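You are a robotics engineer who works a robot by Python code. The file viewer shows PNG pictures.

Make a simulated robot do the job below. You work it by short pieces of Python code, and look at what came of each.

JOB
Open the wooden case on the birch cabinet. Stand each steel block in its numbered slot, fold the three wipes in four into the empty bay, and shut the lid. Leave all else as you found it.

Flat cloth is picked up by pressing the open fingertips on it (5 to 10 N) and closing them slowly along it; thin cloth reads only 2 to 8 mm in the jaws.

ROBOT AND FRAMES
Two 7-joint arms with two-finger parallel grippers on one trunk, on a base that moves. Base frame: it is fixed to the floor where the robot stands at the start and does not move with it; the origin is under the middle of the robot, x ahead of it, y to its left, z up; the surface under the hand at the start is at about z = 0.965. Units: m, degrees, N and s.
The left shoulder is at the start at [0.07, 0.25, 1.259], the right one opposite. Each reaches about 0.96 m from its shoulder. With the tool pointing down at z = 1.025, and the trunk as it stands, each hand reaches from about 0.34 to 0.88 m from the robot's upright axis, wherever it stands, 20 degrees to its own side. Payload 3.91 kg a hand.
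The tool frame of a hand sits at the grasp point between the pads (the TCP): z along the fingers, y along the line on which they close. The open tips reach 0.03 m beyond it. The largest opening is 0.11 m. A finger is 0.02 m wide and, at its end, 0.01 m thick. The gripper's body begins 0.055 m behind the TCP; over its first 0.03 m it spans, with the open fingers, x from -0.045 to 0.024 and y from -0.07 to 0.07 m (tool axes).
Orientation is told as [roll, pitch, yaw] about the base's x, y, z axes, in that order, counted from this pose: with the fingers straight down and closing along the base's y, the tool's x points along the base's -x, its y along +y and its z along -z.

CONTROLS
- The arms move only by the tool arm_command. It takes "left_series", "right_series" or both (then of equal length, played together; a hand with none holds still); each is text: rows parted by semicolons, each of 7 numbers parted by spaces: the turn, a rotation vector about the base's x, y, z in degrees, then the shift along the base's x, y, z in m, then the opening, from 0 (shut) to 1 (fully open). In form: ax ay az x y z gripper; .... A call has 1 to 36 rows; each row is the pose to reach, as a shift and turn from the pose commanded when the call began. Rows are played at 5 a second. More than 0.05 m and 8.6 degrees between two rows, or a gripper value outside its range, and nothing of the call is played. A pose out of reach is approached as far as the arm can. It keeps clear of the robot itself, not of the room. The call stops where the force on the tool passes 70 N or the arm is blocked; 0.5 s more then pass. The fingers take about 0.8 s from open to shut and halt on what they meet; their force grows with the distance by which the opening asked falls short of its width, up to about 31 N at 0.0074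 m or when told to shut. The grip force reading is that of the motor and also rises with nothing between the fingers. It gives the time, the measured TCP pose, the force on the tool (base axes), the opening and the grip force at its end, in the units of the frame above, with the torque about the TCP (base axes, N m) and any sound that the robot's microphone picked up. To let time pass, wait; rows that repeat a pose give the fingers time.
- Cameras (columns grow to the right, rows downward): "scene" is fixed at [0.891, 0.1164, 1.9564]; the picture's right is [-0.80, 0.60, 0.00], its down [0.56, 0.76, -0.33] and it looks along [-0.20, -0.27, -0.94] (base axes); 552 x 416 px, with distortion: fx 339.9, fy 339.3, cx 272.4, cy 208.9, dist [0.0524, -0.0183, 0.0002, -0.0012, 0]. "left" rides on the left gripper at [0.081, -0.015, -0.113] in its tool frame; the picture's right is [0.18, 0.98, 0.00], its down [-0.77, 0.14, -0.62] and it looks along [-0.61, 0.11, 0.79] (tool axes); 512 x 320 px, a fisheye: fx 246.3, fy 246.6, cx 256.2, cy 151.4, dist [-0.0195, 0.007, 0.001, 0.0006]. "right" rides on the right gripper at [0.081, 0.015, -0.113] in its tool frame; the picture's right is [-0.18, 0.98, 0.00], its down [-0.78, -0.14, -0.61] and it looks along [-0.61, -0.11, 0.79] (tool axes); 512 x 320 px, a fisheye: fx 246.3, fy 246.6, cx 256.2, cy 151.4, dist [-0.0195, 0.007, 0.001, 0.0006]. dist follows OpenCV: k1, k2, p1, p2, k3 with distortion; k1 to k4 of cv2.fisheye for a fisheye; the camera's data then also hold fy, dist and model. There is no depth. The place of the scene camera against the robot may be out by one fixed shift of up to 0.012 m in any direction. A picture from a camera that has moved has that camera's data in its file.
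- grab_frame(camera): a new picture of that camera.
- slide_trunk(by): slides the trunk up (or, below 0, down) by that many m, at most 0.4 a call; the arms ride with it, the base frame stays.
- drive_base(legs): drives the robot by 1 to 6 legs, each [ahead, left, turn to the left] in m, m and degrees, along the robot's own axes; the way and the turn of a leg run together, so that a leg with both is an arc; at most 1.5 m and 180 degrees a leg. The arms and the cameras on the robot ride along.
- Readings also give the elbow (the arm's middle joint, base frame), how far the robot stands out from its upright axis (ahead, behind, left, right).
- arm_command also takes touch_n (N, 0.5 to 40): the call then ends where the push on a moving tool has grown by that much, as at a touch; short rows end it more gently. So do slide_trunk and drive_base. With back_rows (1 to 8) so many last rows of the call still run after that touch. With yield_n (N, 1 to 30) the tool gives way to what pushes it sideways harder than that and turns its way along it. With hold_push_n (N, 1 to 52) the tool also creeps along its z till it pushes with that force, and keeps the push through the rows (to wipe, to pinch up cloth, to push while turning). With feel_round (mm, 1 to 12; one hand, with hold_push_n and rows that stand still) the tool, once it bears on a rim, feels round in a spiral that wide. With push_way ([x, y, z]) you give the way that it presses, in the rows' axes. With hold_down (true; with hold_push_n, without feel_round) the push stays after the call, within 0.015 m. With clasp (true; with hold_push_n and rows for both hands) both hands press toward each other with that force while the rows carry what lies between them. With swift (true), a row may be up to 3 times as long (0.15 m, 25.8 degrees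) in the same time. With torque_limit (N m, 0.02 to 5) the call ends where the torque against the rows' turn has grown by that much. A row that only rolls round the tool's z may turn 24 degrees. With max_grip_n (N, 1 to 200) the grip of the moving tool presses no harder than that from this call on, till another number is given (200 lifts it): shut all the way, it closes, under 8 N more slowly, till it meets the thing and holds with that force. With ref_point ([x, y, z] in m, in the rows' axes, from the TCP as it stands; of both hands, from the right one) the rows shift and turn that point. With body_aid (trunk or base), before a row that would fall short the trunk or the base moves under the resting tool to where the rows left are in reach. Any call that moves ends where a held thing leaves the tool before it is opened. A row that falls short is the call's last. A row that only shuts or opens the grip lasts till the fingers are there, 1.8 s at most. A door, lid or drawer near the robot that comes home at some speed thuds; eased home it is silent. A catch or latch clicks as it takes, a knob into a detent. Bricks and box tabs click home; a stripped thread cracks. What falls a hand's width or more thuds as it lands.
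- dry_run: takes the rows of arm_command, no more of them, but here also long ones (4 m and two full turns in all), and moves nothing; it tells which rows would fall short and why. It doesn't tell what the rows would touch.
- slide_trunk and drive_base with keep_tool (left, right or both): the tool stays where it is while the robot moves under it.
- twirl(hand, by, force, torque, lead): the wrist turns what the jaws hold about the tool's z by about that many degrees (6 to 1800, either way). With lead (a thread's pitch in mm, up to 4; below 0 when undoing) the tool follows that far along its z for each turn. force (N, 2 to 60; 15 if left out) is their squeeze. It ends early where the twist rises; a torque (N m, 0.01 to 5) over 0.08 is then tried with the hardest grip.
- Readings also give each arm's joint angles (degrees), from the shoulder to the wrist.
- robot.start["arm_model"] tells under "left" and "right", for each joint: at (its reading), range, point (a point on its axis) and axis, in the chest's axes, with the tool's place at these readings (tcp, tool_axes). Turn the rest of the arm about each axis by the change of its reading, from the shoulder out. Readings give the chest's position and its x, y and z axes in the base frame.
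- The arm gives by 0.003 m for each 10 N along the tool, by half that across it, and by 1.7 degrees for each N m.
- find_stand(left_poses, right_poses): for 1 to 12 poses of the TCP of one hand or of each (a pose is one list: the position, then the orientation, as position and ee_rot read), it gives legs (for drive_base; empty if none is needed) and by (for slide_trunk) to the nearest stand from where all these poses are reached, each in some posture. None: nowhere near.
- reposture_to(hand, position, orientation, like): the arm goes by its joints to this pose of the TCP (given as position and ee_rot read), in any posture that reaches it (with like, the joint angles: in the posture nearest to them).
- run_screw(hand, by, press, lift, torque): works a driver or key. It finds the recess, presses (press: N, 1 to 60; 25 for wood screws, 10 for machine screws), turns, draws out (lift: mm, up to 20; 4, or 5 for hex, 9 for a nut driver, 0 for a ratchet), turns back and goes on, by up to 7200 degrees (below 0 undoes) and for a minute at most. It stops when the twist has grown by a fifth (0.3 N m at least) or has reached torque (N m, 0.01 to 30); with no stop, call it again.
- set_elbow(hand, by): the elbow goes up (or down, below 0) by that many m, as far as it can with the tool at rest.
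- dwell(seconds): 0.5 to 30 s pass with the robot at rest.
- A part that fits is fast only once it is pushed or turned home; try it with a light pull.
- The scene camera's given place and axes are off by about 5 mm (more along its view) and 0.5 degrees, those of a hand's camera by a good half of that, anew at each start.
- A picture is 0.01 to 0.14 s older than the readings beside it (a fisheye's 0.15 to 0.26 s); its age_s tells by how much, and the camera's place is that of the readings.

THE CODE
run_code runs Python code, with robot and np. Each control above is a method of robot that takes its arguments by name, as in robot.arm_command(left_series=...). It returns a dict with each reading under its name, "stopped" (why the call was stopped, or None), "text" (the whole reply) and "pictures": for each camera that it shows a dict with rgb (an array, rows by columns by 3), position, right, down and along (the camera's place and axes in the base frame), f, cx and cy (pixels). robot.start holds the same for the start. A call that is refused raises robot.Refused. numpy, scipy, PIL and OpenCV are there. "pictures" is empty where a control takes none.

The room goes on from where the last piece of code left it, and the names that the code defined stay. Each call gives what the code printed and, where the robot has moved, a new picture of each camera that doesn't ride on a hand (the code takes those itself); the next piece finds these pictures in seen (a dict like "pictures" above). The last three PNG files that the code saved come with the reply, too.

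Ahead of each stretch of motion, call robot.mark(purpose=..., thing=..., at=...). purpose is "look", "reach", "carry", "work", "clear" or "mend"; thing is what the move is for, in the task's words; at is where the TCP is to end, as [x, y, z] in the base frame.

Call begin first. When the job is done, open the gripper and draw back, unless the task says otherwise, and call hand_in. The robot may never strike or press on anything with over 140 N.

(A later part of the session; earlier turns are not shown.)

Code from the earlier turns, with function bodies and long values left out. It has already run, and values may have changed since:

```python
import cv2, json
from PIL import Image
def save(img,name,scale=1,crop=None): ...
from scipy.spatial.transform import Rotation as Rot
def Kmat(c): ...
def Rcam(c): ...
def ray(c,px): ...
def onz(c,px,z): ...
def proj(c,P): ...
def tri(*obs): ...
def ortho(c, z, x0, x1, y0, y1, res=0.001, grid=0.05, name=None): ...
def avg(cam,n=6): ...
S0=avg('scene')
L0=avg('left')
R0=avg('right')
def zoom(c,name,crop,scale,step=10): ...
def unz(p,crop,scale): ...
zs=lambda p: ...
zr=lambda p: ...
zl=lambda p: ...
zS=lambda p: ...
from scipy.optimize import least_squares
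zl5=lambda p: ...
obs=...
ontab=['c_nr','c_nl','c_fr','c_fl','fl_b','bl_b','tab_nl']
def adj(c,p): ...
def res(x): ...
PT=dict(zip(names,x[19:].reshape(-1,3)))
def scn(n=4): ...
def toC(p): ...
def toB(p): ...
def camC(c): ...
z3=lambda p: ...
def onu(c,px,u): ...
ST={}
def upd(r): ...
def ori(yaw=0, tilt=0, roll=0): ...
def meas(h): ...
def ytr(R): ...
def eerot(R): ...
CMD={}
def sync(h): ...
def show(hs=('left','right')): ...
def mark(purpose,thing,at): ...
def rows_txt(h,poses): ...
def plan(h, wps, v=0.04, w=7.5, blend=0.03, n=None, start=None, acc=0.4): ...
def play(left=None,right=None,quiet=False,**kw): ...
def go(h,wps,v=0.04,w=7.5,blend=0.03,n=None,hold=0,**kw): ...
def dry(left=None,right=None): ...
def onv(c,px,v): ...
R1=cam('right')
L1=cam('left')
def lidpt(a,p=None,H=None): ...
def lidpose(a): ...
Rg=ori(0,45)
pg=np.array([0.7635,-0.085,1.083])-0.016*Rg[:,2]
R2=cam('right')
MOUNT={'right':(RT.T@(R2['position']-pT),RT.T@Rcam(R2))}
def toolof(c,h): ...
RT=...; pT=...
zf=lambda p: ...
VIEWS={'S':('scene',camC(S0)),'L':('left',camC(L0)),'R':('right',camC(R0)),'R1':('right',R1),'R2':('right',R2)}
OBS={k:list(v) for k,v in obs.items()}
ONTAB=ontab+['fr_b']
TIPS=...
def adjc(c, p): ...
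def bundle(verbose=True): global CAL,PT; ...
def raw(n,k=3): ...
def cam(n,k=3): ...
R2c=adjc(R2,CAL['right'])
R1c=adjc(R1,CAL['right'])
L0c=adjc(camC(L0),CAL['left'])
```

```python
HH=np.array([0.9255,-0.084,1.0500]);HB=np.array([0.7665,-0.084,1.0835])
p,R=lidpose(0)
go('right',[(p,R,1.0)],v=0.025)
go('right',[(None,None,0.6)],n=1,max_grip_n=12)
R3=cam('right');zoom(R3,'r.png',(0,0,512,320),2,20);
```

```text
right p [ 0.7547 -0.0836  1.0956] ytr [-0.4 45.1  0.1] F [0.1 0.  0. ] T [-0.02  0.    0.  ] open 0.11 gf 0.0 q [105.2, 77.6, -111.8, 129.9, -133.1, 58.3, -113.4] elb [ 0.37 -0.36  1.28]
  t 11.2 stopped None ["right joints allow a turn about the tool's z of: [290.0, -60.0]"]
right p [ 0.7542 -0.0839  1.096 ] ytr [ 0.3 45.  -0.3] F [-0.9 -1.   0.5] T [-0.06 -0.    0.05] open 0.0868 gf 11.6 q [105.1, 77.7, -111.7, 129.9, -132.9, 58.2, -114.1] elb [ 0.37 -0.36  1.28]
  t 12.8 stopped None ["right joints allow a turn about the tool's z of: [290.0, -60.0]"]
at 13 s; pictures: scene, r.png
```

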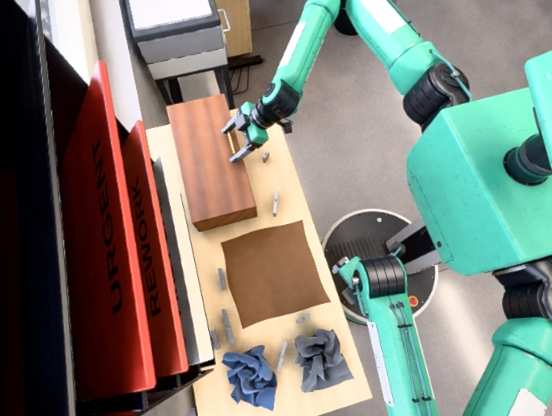

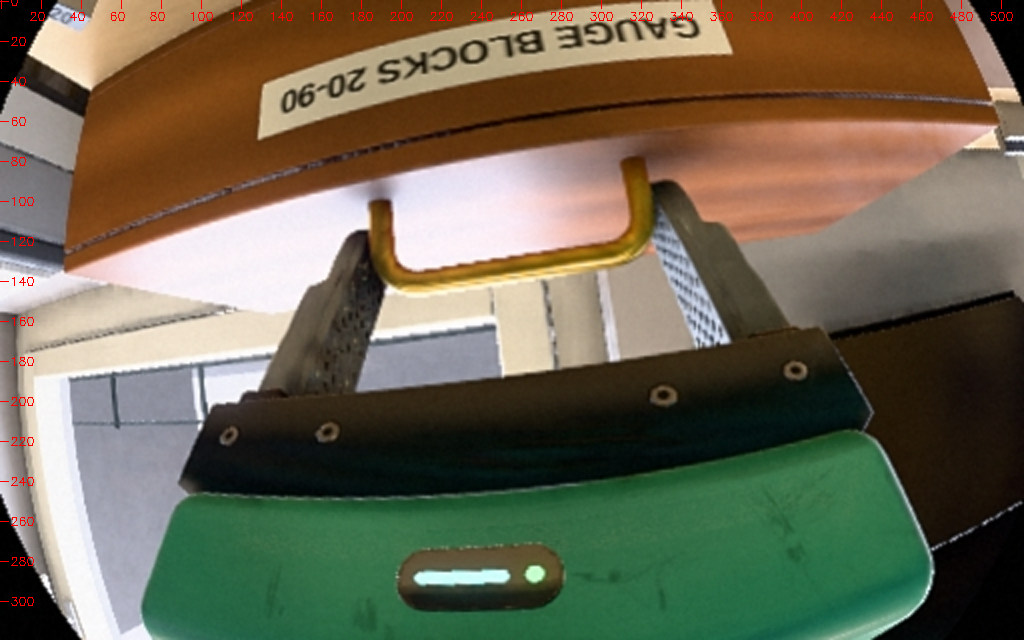

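```python
mark('work','lid of the wooden case',lidpose(100)[0])
ps=[(*lidpose(a),0.6) for a in (1.5,4,8,13,19,25,31,37,42,45)]
play(right=ps)
R4=cam('right');zoom(R4,'r.png',(0,0,512,320),2,20);
```

```text
right p [ 0.8276 -0.0841  1.2019] ytr [-0.1 28.  -0.1] F [-2.1 -3.2  0.1] T [ 0.01  0.07 -0.04] open 0.0862 gf 9.9 q [115.3, 63.2, -104.9, 107.4, -96.6, 73.9, -134.8] elb [ 0.45 -0.32  1.34]
  t 15.2 stopped None ["right joints allow a turn about the tool's z of: [300.0, -30.0]"]
at 15 s; pictures: scene, r.png
```

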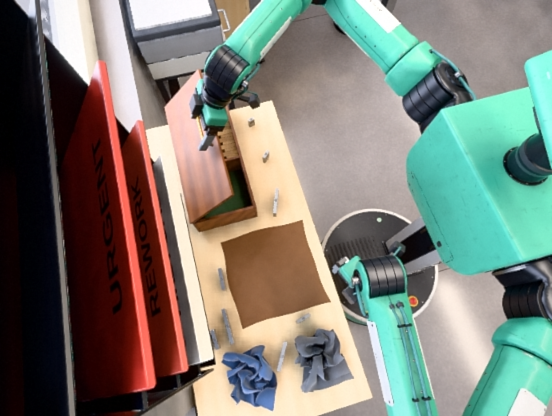

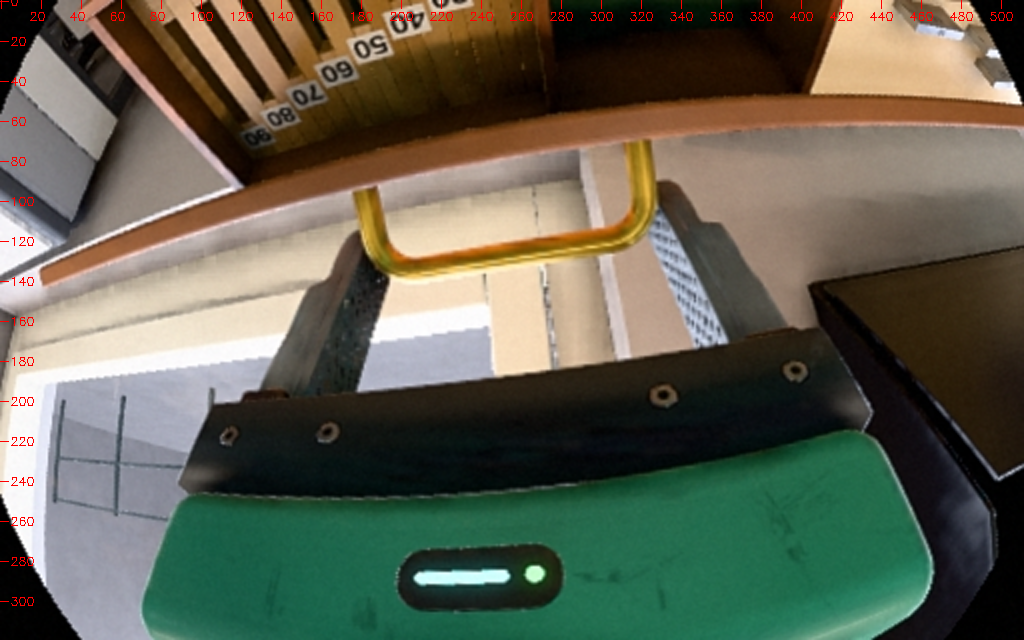

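```python
def intool(c):
    pT,RT=c['tool'];d=dict(c);d['position']=RT.T@(c['position']-pT);d['right'],d['down'],d['along']=(RT.T@Rcam(c)).T;return d
z2=lambda p: unz(p,(0,0),2)
for c,pts in ((R3,[(380,203),(382,255),(410,283),(634,160),(640,215),(620,247)]),(R4,[(366,192),(373,238),(405,268),(639,143),(643,200),(620,236)])):
    t=intool(c)
    for p,y in zip(pts,(-.0405,-.0405,-.031,.0405,.0405,.031)):
        q=onv(t,z2(p),y);print(p,q,c['tool'][0]+c['tool'][1]@q)
S=cam('scene');zoom(S,'s.png',(150,60,310,245),6)
print(onv(S,unz((268,1000),(150,60),6),0.108))
```

```text
(380, 203) [ 0.016  -0.0405  0.0342] [ 0.7671 -0.1245  1.0606]
(382, 255) [ 0.0044 -0.0405  0.0208] [ 0.7658 -0.1245  1.0783]
(410, 283) [-0.0009 -0.031   0.0106] [ 0.7623 -0.1149  1.0893]
(634, 160) [0.0167 0.0405 0.0327] [ 0.7654 -0.0435  1.0609]
(640, 215) [-0.0004  0.0405  0.0286] [ 0.7747 -0.0435  1.0759]
(620, 247) [-0.0011  0.031   0.013 ] [ 0.7641 -0.0529  1.0875]
(366, 192) [ 0.0239 -0.0405  0.0258] [ 0.8185 -0.1246  1.1679]
(373, 238) [ 0.0116 -0.0405  0.0187] [ 0.826  -0.1246  1.18  ]
(405, 268) [ 0.0041 -0.031   0.0108] [ 0.829  -0.1151  1.1905]
(639, 143) [0.0255 0.0405 0.023 ] [ 0.8159 -0.0436  1.1695]
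(643, 200) [0.0076 0.0405 0.0225] [ 0.8315 -0.0437  1.1784]
(620, 236) [0.0032 0.031  0.0112] [ 0.83   -0.0531  1.1904]
[0.927  0.108  1.0181]
at 15 s; pictures: s.png
```

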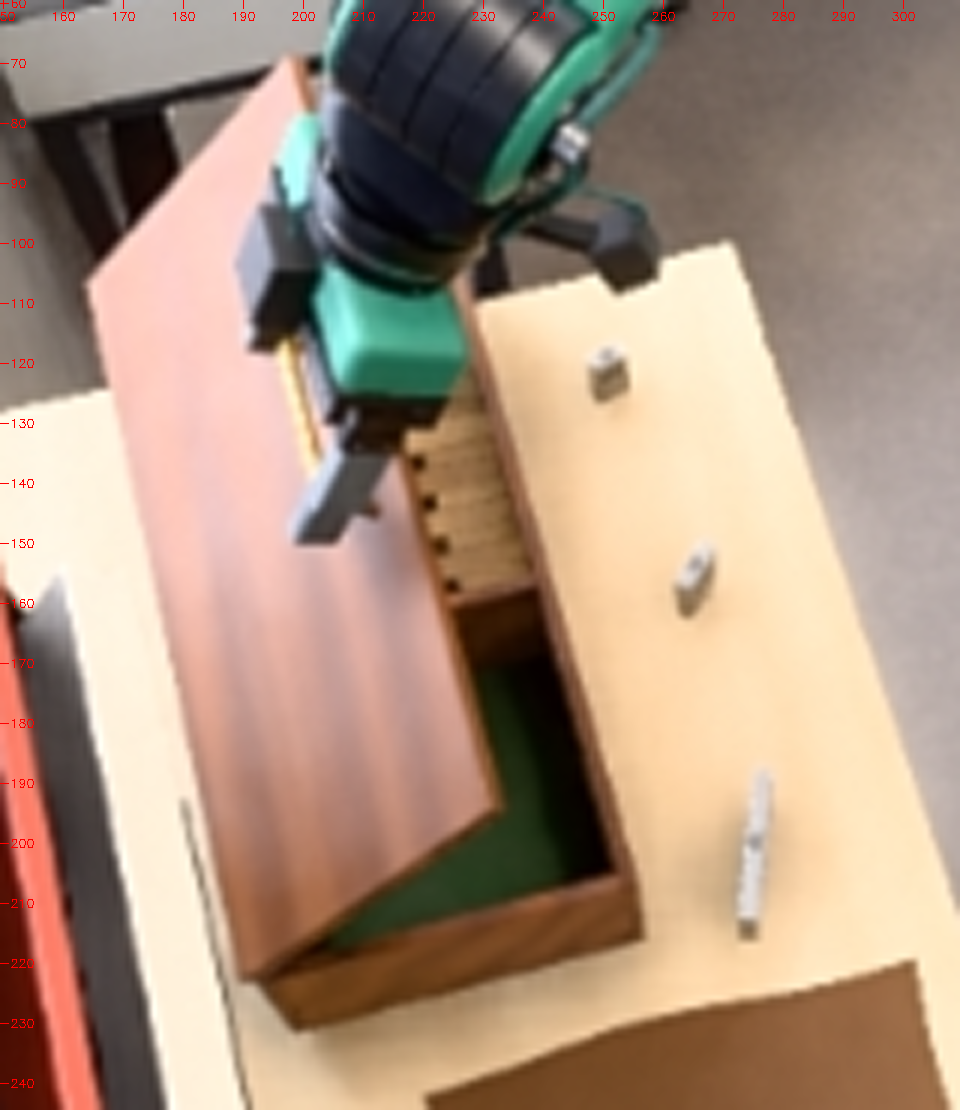

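```python
p,R=CMD['right'];cl=np.array([0.009,0,0.015]);C45=p+R@cl
def lidpose2(a):
    R=ori(0,27.9-(a-45)*0.48);return lidpt(a-45,C45)-R@cl,R
play(right=[(*lidpose2(a),0.6) for a in (48,53,59,65,71,77,83,88,91)])
R5=cam('right');zoom(R5,'r.png',(0,0,512,320),2,20);
```

```text
right p [ 0.923  -0.0826  1.2317] ytr [-0.  11.7 -0.1] F [ 0.4 -0.2 -0.2] T [0.01 0.05 0.01] open 0.067 gf 0.1 q [113.0, 44.7, -104.0, 74.3, -80.8, 86.3, -151.9] elb [ 0.55 -0.24  1.37]
  t 17.1 stopped stopped in row 7 (right hand): the held thing left the tool; the commanded pose is now the measured one ["right joints allow a turn about the tool's z of: [330.0, -20.0]", 'heard: thud', 'stopped in row 7 (right hand): the held thing left the tool; the commanded pose is now the measured one']
at 17 s; pictures: scene, r.png
```

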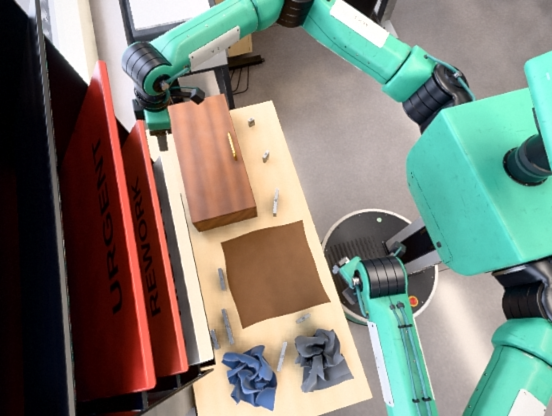

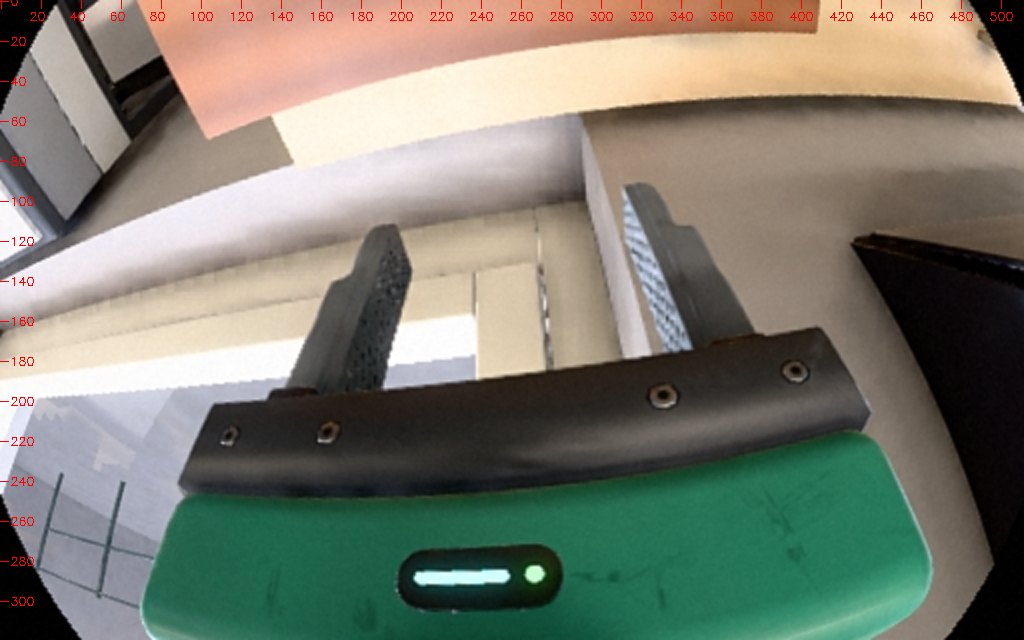

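```python
S=cam('scene',6)
d=np.abs(S['rgb'].astype(float)-S0['rgb'].astype(float)).mean(2)
save(np.hstack([S['rgb'][80:416,140:380],np.repeat(np.clip(d[80:416,140:380]*4,0,255).astype(np.uint8)[...,None],3,2)]),'s.png',3)
def tri_line(c1,p1,c2,p2,ax=2):  # vertical (ax=2) edge seen from two views
    k=[i for i in range(3) if i!=ax];d1=ray(c1,p1)[k];d2=ray(c2,p2)[k]
    t=np.linalg.solve(np.c_[d1,-d2],(c2['position']-c1['position'])[k]);return c1['position'][k]+t[0]*d1
print('reveal',tri_line(R5,z2((582,113)),R2c,z3((900,340))),tri_line(R5,z2((582,113)),R1c,z3((930,495))),onu(R5,z2((582,113)),1.06),onu(R5,z2((640,355)),1.06))
print('frame',onv(R5,z2((587,200)),-0.03),onz(R5,z2((587,200)),0.92))
print('rack corner',tri((R5,z2((852,244))),(R4,z2((808,284))),(L0c,z3((55,731)))))
print('rack lip',tri((R4,z2((998,478))),(R1c,z3((1512,797)))))
def oriA(tilt,lean=0): return Rot.from_euler('y',-tilt,degrees=True).as_matrix()@Rot.from_euler('x',lean,degrees=True).as_matrix()@ori(-90)
BAR=np.array([0.7662,-0.090,1.0855]);HH=np.array([0.9255,-0.09,1.050])
def lidA(a,depth=0.018):
    phi=np.interp(a,[0,60,100,120],[35,72,96,98]);R=oriA(phi-a,np.interp(a,[0,100],[0,22]))
    return lidpt(a,BAR)-depth*R[:,2],R
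for a in (0,30,60,90,100,105,110):
    p,R=lidA(a);print(a,p,R[:,2],'cam',p+R@[0.081,0.015,-0.113],'wrist',p-0.19*R[:,2],'body',p+R@[0.024,0.07,-0.085])
p,R=lidA(0)
ps=plan('right',[(p-0.045*R[:,2],R,0.22)])
dry(right=ps+[(*lidA(a),0.2) for a in range(0,111,10)])
```

```text
reveal [ 1.0294 -0.0312] [ 0.9917 -0.0383] [ 1.06   -0.0254  0.8911] [ 1.06   -0.0322  1.1706]
frame [ 1.1662 -0.03    0.8953] [ 1.1465 -0.0323  0.92  ]
rack corner (array([1.0398, 0.1218, 1.1278]), [0.0026, 0.0031, 0.0031])
rack lip (array([0.8954, 0.1217, 1.2966]), [0.002, 0.002])
0 [ 0.7559 -0.09    1.1002] [ 0.5736  0.     -0.8192] cam [ 0.7033 -0.009   1.2014] wrist [ 0.6469 -0.09    1.2559] body [ 0.7645 -0.066   1.21  ]
30 [ 0.7982 -0.0921  1.1768] [ 0.3961  0.1149 -0.911 ] cam [ 0.7634 -0.0246  1.2943] wrist [ 0.7229 -0.1139  1.3499] body [ 0.8276 -0.078   1.2847]
60 [ 0.873  -0.0941  1.2228] [ 0.2024  0.2284 -0.9523] cam [ 0.8609 -0.0411  1.3517] wrist [ 0.8345 -0.1375  1.4038] body [ 0.9231 -0.0902  1.3237]
90 [ 0.961  -0.0961  1.2262] [ 0.      0.3387 -0.9409] cam [ 0.976  -0.0582  1.36  ] wrist [ 0.961  -0.1605  1.405 ] body [ 1.031  -0.1023  1.3143]
100 [ 0.9893 -0.0967  1.2174] [-0.0647  0.3746 -0.9249] cam [ 1.0137 -0.064   1.3511] wrist [ 1.0016 -0.1679  1.3931] body [ 1.0652 -0.1063  1.3001]
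105 [ 1.0035 -0.0967  1.2112] [-0.137   0.3746 -0.917 ] cam [ 1.0383 -0.064   1.3426] wrist [ 1.0295 -0.1679  1.3854] body [ 1.0857 -0.1063  1.2877]
110 [ 1.0171 -0.0967  1.2038] [-0.2086  0.3746 -0.9034] cam [ 1.0621 -0.064   1.3321] wrist [ 1.0567 -0.1679  1.3755] body [ 1.1051 -0.1063  1.2736]
right hand would fall short: row 26 (row 26: the arm is stretched; short by 0.028 m and 9.0 degrees; no clear posture reaches the last pose from here; it does with the base 0.1 m ahead and 0.0 to the left and the trunk moved by 0.15; with body_aid the robot looks for a place from which the rows are in reach)
at 17 s; pictures: scene, s.png
```

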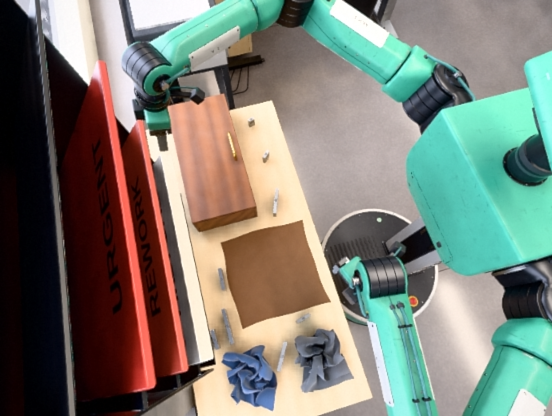

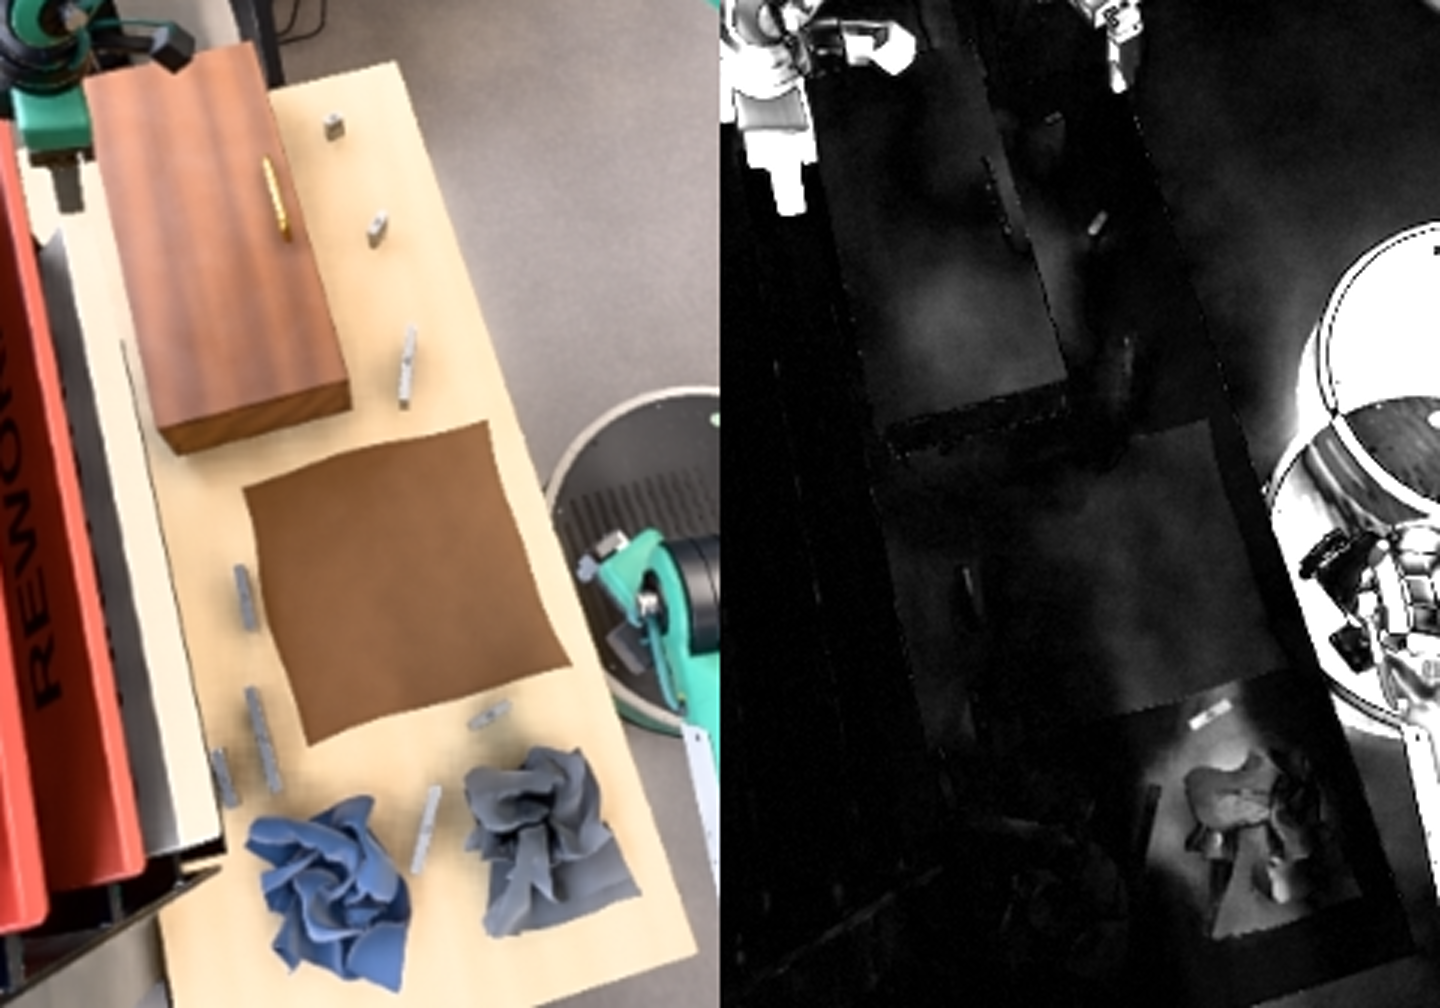

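```python
def lidA(a,depth=0.018):
    phi=np.interp(a,[0,60,100,120],[35,72,97,101]);R=oriA(phi-a,np.interp(a,[0,100],[0,27]))
    return lidpt(a,BAR)-depth*R[:,2],R
p,R=lidA(0)
mark('mend','handle of the wooden case',p)
go('right',[(p-0.035*R[:,2],R,0.23)])
R6=cam('right');zoom(R6,'r.png',(0,0,512,320),3,20);
```

```text
right p [ 0.7356 -0.0907  1.1285] ytr [-89.8  -0.3  35. ] F [ 0.6  0.  -0.2] T [-0.01  0.05  0.  ] open 0.027 gf 0.2 q [109.6, 78.3, -106.7, 128.4, -113.4, 67.3, -35.0] elb [ 0.37 -0.36  1.29]
  t 20.4 stopped None ["right joints allow a turn about the tool's z of: [200.0, -140.0]"]
at 20 s; pictures: scene, r.png
```

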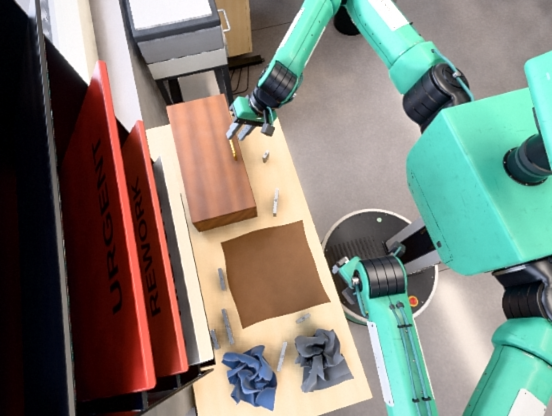

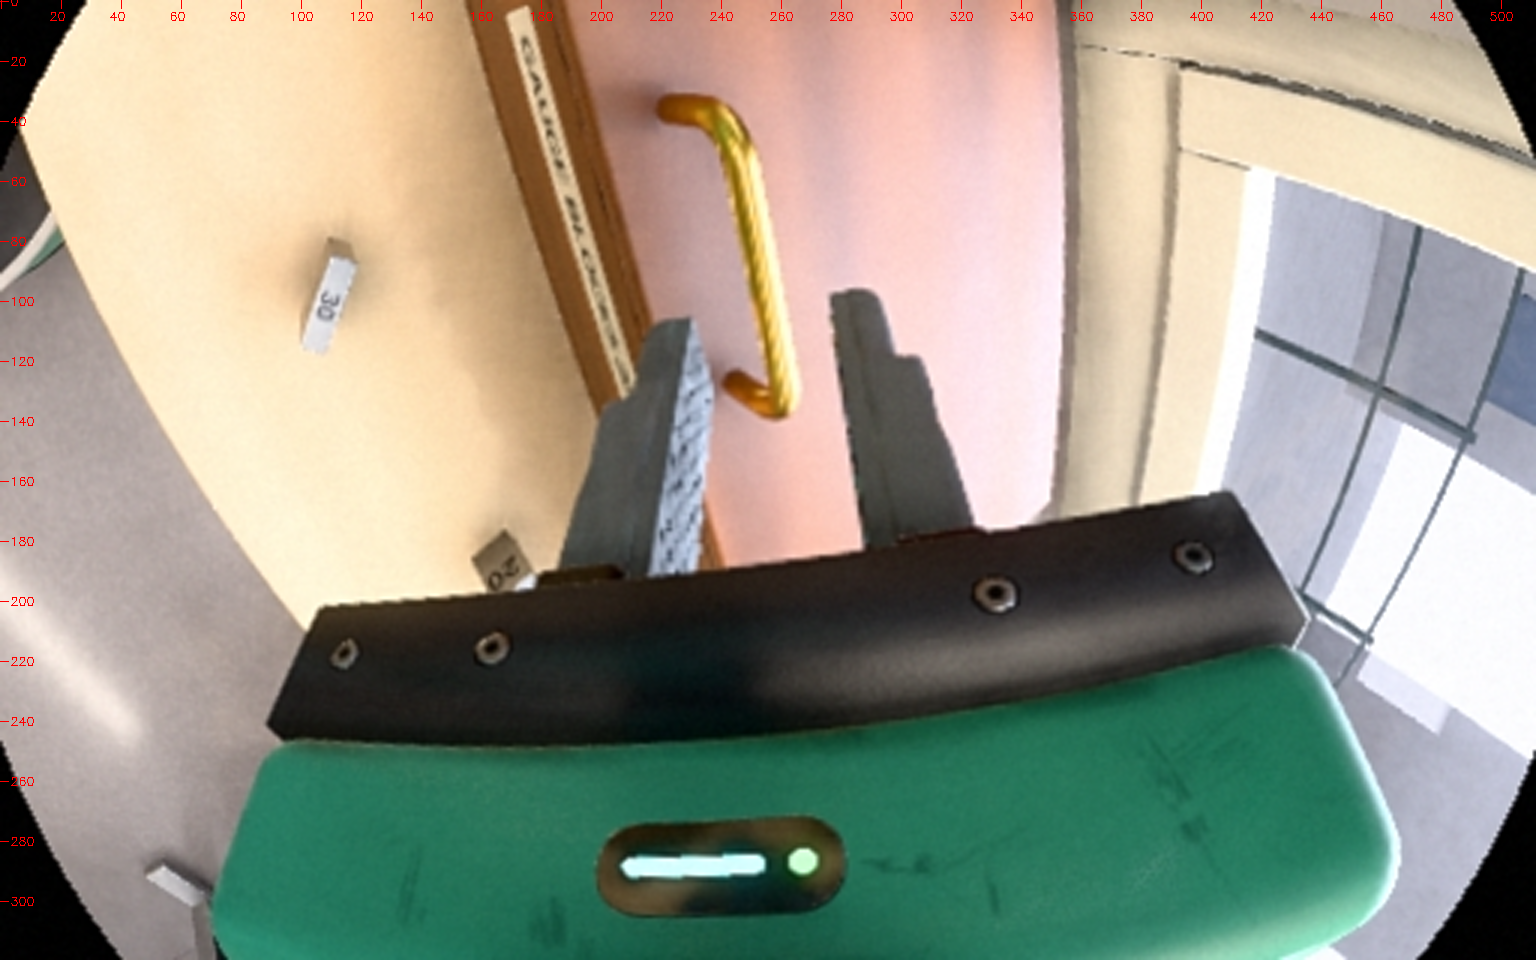

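```python
print('feet',onv(R6,z3((668,108)),-0.043),onv(R6,z3((731,381)),-0.124))
print('bar',onv(R6,z3((739,150)),-0.052),onv(R6,z3((786,395)),-0.115))
t=intool(R6)
for p in [(831,293),(875,290),(893,355),(920,357),(973,525),(862,545)]: print(p,onu(t,z3(p),0.01))
```

```text
feet [ 0.7608 -0.043   1.0674] [ 0.7639 -0.124   1.059 ]
bar [ 0.7626 -0.052   1.092 ] [ 0.763  -0.115   1.0899]
(831, 293) [0.01   0.0149 0.0288]
(875, 290) [0.01   0.0237 0.0273]
(893, 355) [0.01   0.0235 0.0014]
(920, 357) [ 0.01    0.0279 -0.0005]
(973, 525) [ 0.01    0.0278 -0.0413]
(862, 545) [ 0.01    0.0137 -0.0419]
at 20 s; pictures: none, as the robot has not moved
```

```python
BAR=np.array([0.7655,-0.090,1.0865])
p,R=lidA(0)
go('right',[(p,R,0.2)],v=0.02,touch_n=8)
go('right',[(None,None,0.0)],n=1,max_grip_n=14)
R7=cam('right');zoom(R7,'r7.png',(100,0,400,220),4,20);
if 0.004<ST['right_opening']<0.012:
    mark('work','lid of the wooden case',lidA(100)[0])
    play(right=[(*lidA(a),0.0) for a in (1.5,4,8,13,19,25,31,37,43,48,51)])
    R8=cam('right');zoom(R8,'r8.png',(100,0,400,220),4,20);
```

```text
right p [ 0.7553 -0.0906  1.1007] ytr [-89.8   0.1  34.7] F [ 0.1 -0.2 -0.1] T [ 0.01 -0.01  0.02] open 0.0211 gf 0.1 q [105.9, 75.8, -107.9, 125.4, -116.9, 64.1, -33.8] elb [ 0.38 -0.35  1.29]
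  t 22.1 stopped None ["right joints allow a turn about the tool's z of: [210.0, -140.0]"]
right p [ 0.7553 -0.0898  1.1012] ytr [-90.2  -0.2  34.8] F [-0.3  1.6  0.2] T [-0.01 -0.01 -0.03] open 0.0077 gf 24.8 q [105.8, 75.8, -107.8, 125.4, -116.9, 64.0, -33.3] elb [ 0.38 -0.35  1.29]
  t 23.4 stopped None ["right joints allow a turn about the tool's z of: [210.0, -140.0]"]
right p [ 0.8482 -0.0937  1.2152] ytr [-86.8 -13.3  15.7] F [-2.3  1.2  1. ] T [-0.06  0.07 -0.34] open 0.0077 gf 25.0 q [112.6, 60.3, -101.4, 91.7, -74.6, 77.9, -60.7] elb [ 0.47 -0.31  1.34]
  t 26.1 stopped None ["right joints allow a turn about the tool's z of: [240.0, -110.0]"]
at 26 s; pictures: scene, r7.png, r8.png
```

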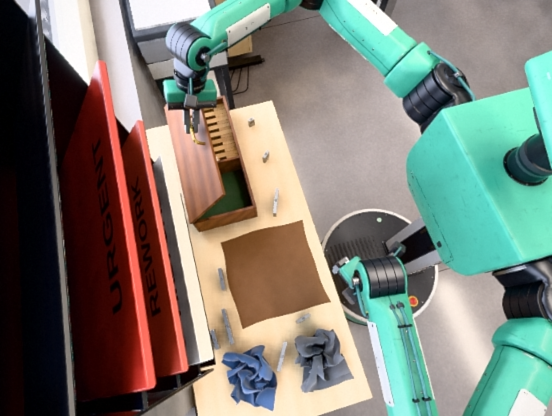

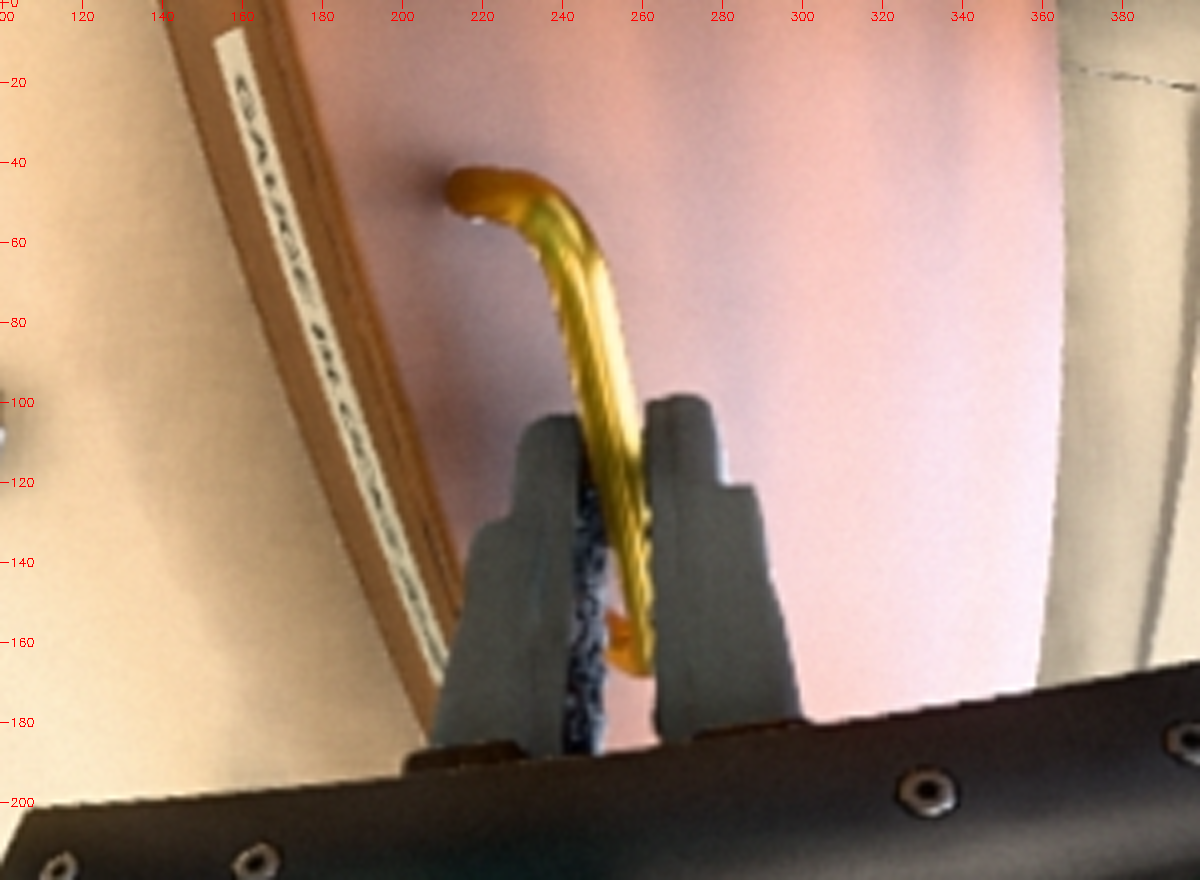

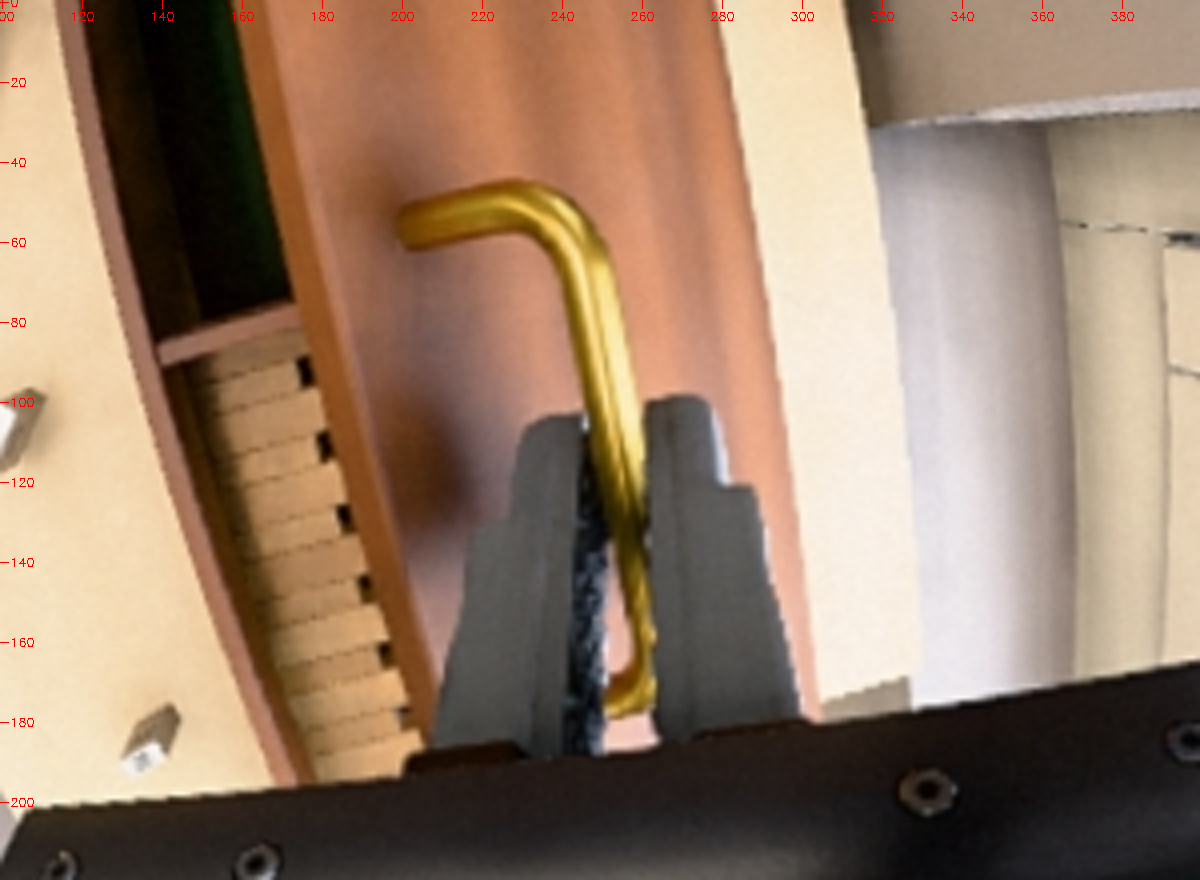

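```python
r=play(right=[(*lidA(a),0.0) for a in (54,59,65,71,77,83,87,89)])
if not r['stopped']:
    r=play(right=[(*lidA(a),0.0) for a in np.arange(90.5,107.1,1.5)],touch_n=5)
R9=cam('right');zoom(R9,'r.png',(0,0,512,320),3,20);
p,R=meas('right');b=p+0.018*R[:,2];d=b-HH;d0=BAR-HH
print('lid angle',np.degrees(np.arctan2(d[2],-d[0])-np.arctan2(d0[2],-d0[0])))
```

```text
right p [ 0.9595 -0.0965  1.2273] ytr [-90.3 -24.    0.8] F [-0.2  2.7  1.9] T [-0.12  0.01 -0.34] open 0.0077 gf 25.2 q [104.7, 38.5, -97.1, 46.7, -59.5, 94.3, -78.8] elb [ 0.59 -0.2   1.34]
  t 27.9 stopped None ["right joints allow a turn about the tool's z of: [260.0, -90.0]"]
right p [ 0.994  -0.0985  1.2166] ytr [-92.6 -26.9  -3.9] F [ 0.6  0.7 -0.5] T [-0.03 -0.01 -0.37] open 0.0077 gf 24.4 q [101.0, 24.5, -96.4, 17.7, -57.9, 103.8, -90.1] elb [ 0.64 -0.12  1.33]
  t 30.2 stopped stopped in row 9 (right hand): the force on the tool changed by as much as was asked; the commanded pose now lies on the row's line, as far along as the tool got ['right hand out of reach, approached as far as the arm can: row 9 (row 9: the arm is stretched; short by 0.006 m and 1.0 degrees)', "right joints allow a turn about the tool's z of: [270.0, -80.0]", "stopped in row 9 (right hand): the force on the tool changed by as much as was asked; the commanded pose now lies on the row's line, as far along as the tool got"]
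lid angle 101.33724112533956
at 30 s; pictures: scene, r.png
```

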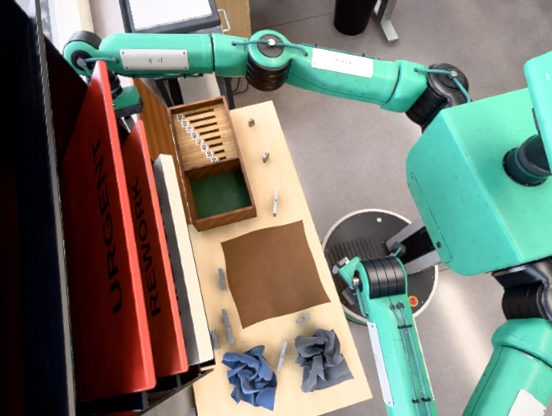

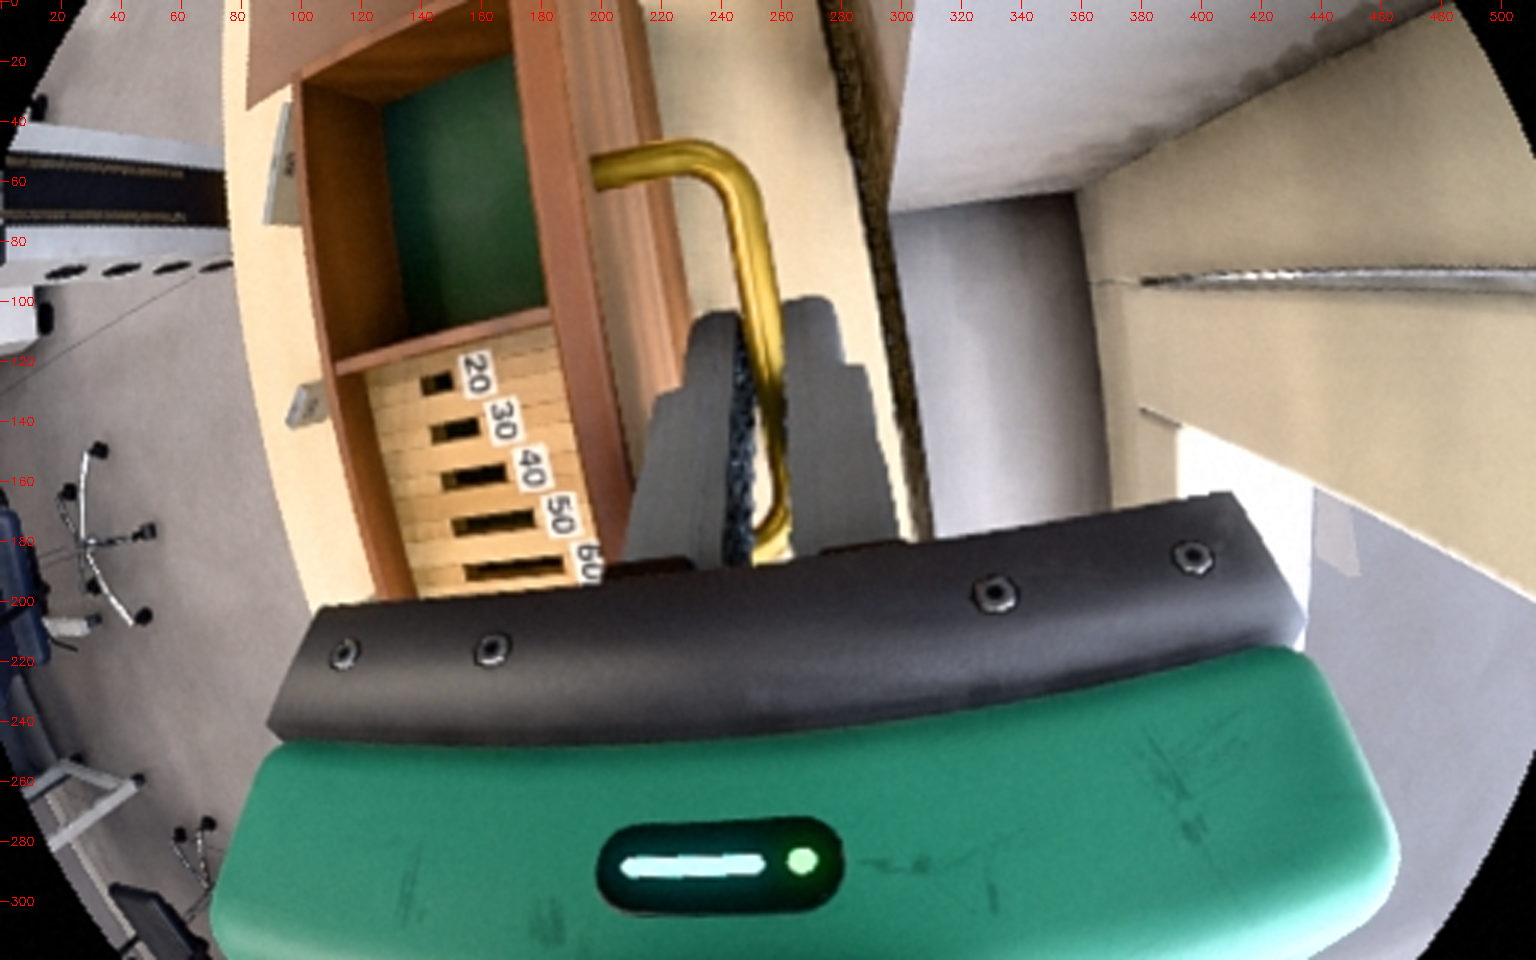

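```python
LIDPOSE=meas('right')
mark('clear','lid of the wooden case',(0.93,-0.11,1.28))
go('right',[(None,None,0.16)],n=1)
R10=cam('right');zoom(R10,'r.png',(150,0,350,220),4,20);
p,R=CMD['right'];print(p,ytr(R),R[:,2])
b=p+0.018*R[:,2]
Ra=oriA(2,26);Rb=oriA(12,20)
pa=b+np.array([0.002,-0.008,0.022])-0.018*Ra[:,2]
pb=b+np.array([-0.002,-0.012,0.062])-0.018*Rb[:,2]
out=plan('right',[(pa,Ra,None),(pb,Rb,None),((0.88,-0.12,1.275),oriA(12,10),None)],v=0.025,blend=0.015)
for q in out: print(q[0],q[0]+0.03*q[1][:,2])
dry(right=out)
```

```text
right p [ 0.9935 -0.0976  1.216 ] ytr [-91.9 -27.   -4.1] F [ 0.9  0.  -0.2] T [-0.    0.06  0.02] open 0.0177 gf 0.0 q [101.0, 24.0, -96.5, 16.8, -57.9, 104.4, -91.1] elb [ 0.64 -0.12  1.33]
  t 31.1 stopped None ["right joints allow a turn about the tool's z of: [270.0, -80.0]"]
[ 0.994  -0.0985  1.2166] [-92.6 -26.9  -3.9] [-0.0475  0.454  -0.8897]
[ 0.9942 -0.1014  1.225 ] [ 0.9937 -0.0879  1.1982]
[ 0.9931 -0.1064  1.2464] [ 0.995  -0.0938  1.2193]
[ 0.9894 -0.1078  1.2678] [ 0.9939 -0.0968  1.2402]
[ 0.9766 -0.1096  1.2784] [ 0.9825 -0.0999  1.2507]
[ 0.9548 -0.112   1.2779] [ 0.9608 -0.1032  1.2498]
[ 0.9328 -0.1143  1.277 ] [ 0.9389 -0.1066  1.2487]
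[ 0.9108 -0.1167  1.2762] [ 0.9169 -0.11    1.2476]
[ 0.8888 -0.1191  1.2753] [ 0.8949 -0.1134  1.2465]
[ 0.88  -0.12   1.275] [ 0.8861 -0.1148  1.2461]
every row is in reach
at 31 s; pictures: scene, r.png
```

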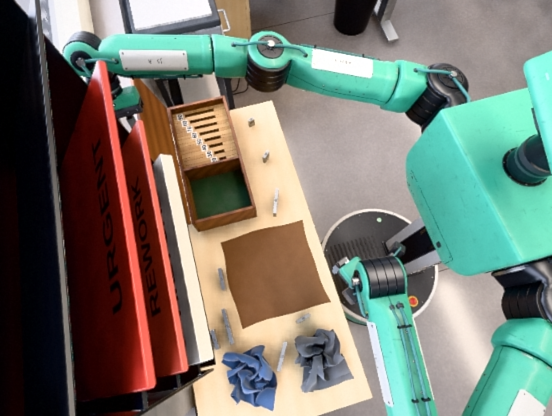

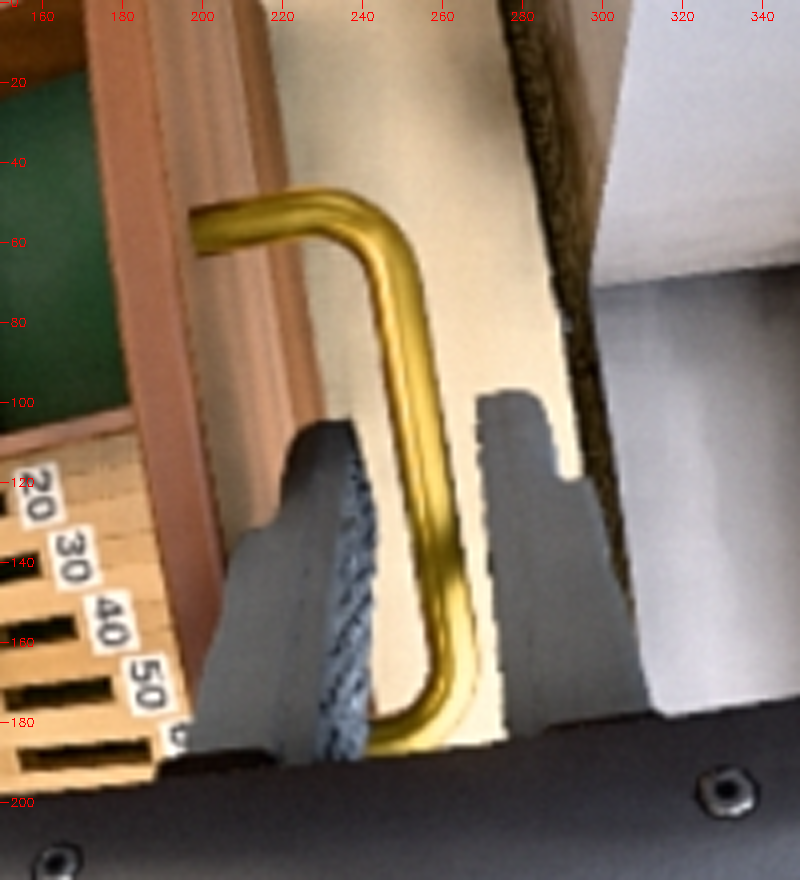

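```python
out=plan('right',[(pa,Ra,None,0.02),(pb+[0,0,0.004],Rb,None,0.025),((0.90,-0.13,1.278),Rot.from_euler('z',25,degrees=True).as_matrix()@oriA(10,8),None),((0.84,-0.17,1.16),ori(-15,0),0.3)],blend=0.025)
dry(right=out)
play(right=out)
R11=cam('right',5);zoom(R11,'r.png',(0,0,512,320),3,20);
S=cam('scene',6);zoom(S,'s.png',(150,60,310,245),6);
```

```text
every row is in reach
right p [ 0.8369 -0.1688  1.1588] ytr [-14.3  -0.1  -0.4] F [ 0.1  0.3 -0.1] T [-0.05  0.01  0.  ] open 0.0325 gf 0.1 q [107.5, 58.3, -102.2, 83.6, -81.6, 94.0, -141.3] elb [ 0.49 -0.3   1.32]
  t 34.4 stopped None ["right joints allow a turn about the tool's z of: [310.0, -30.0]"]
at 34 s; pictures: scene, r.png, s.png
```

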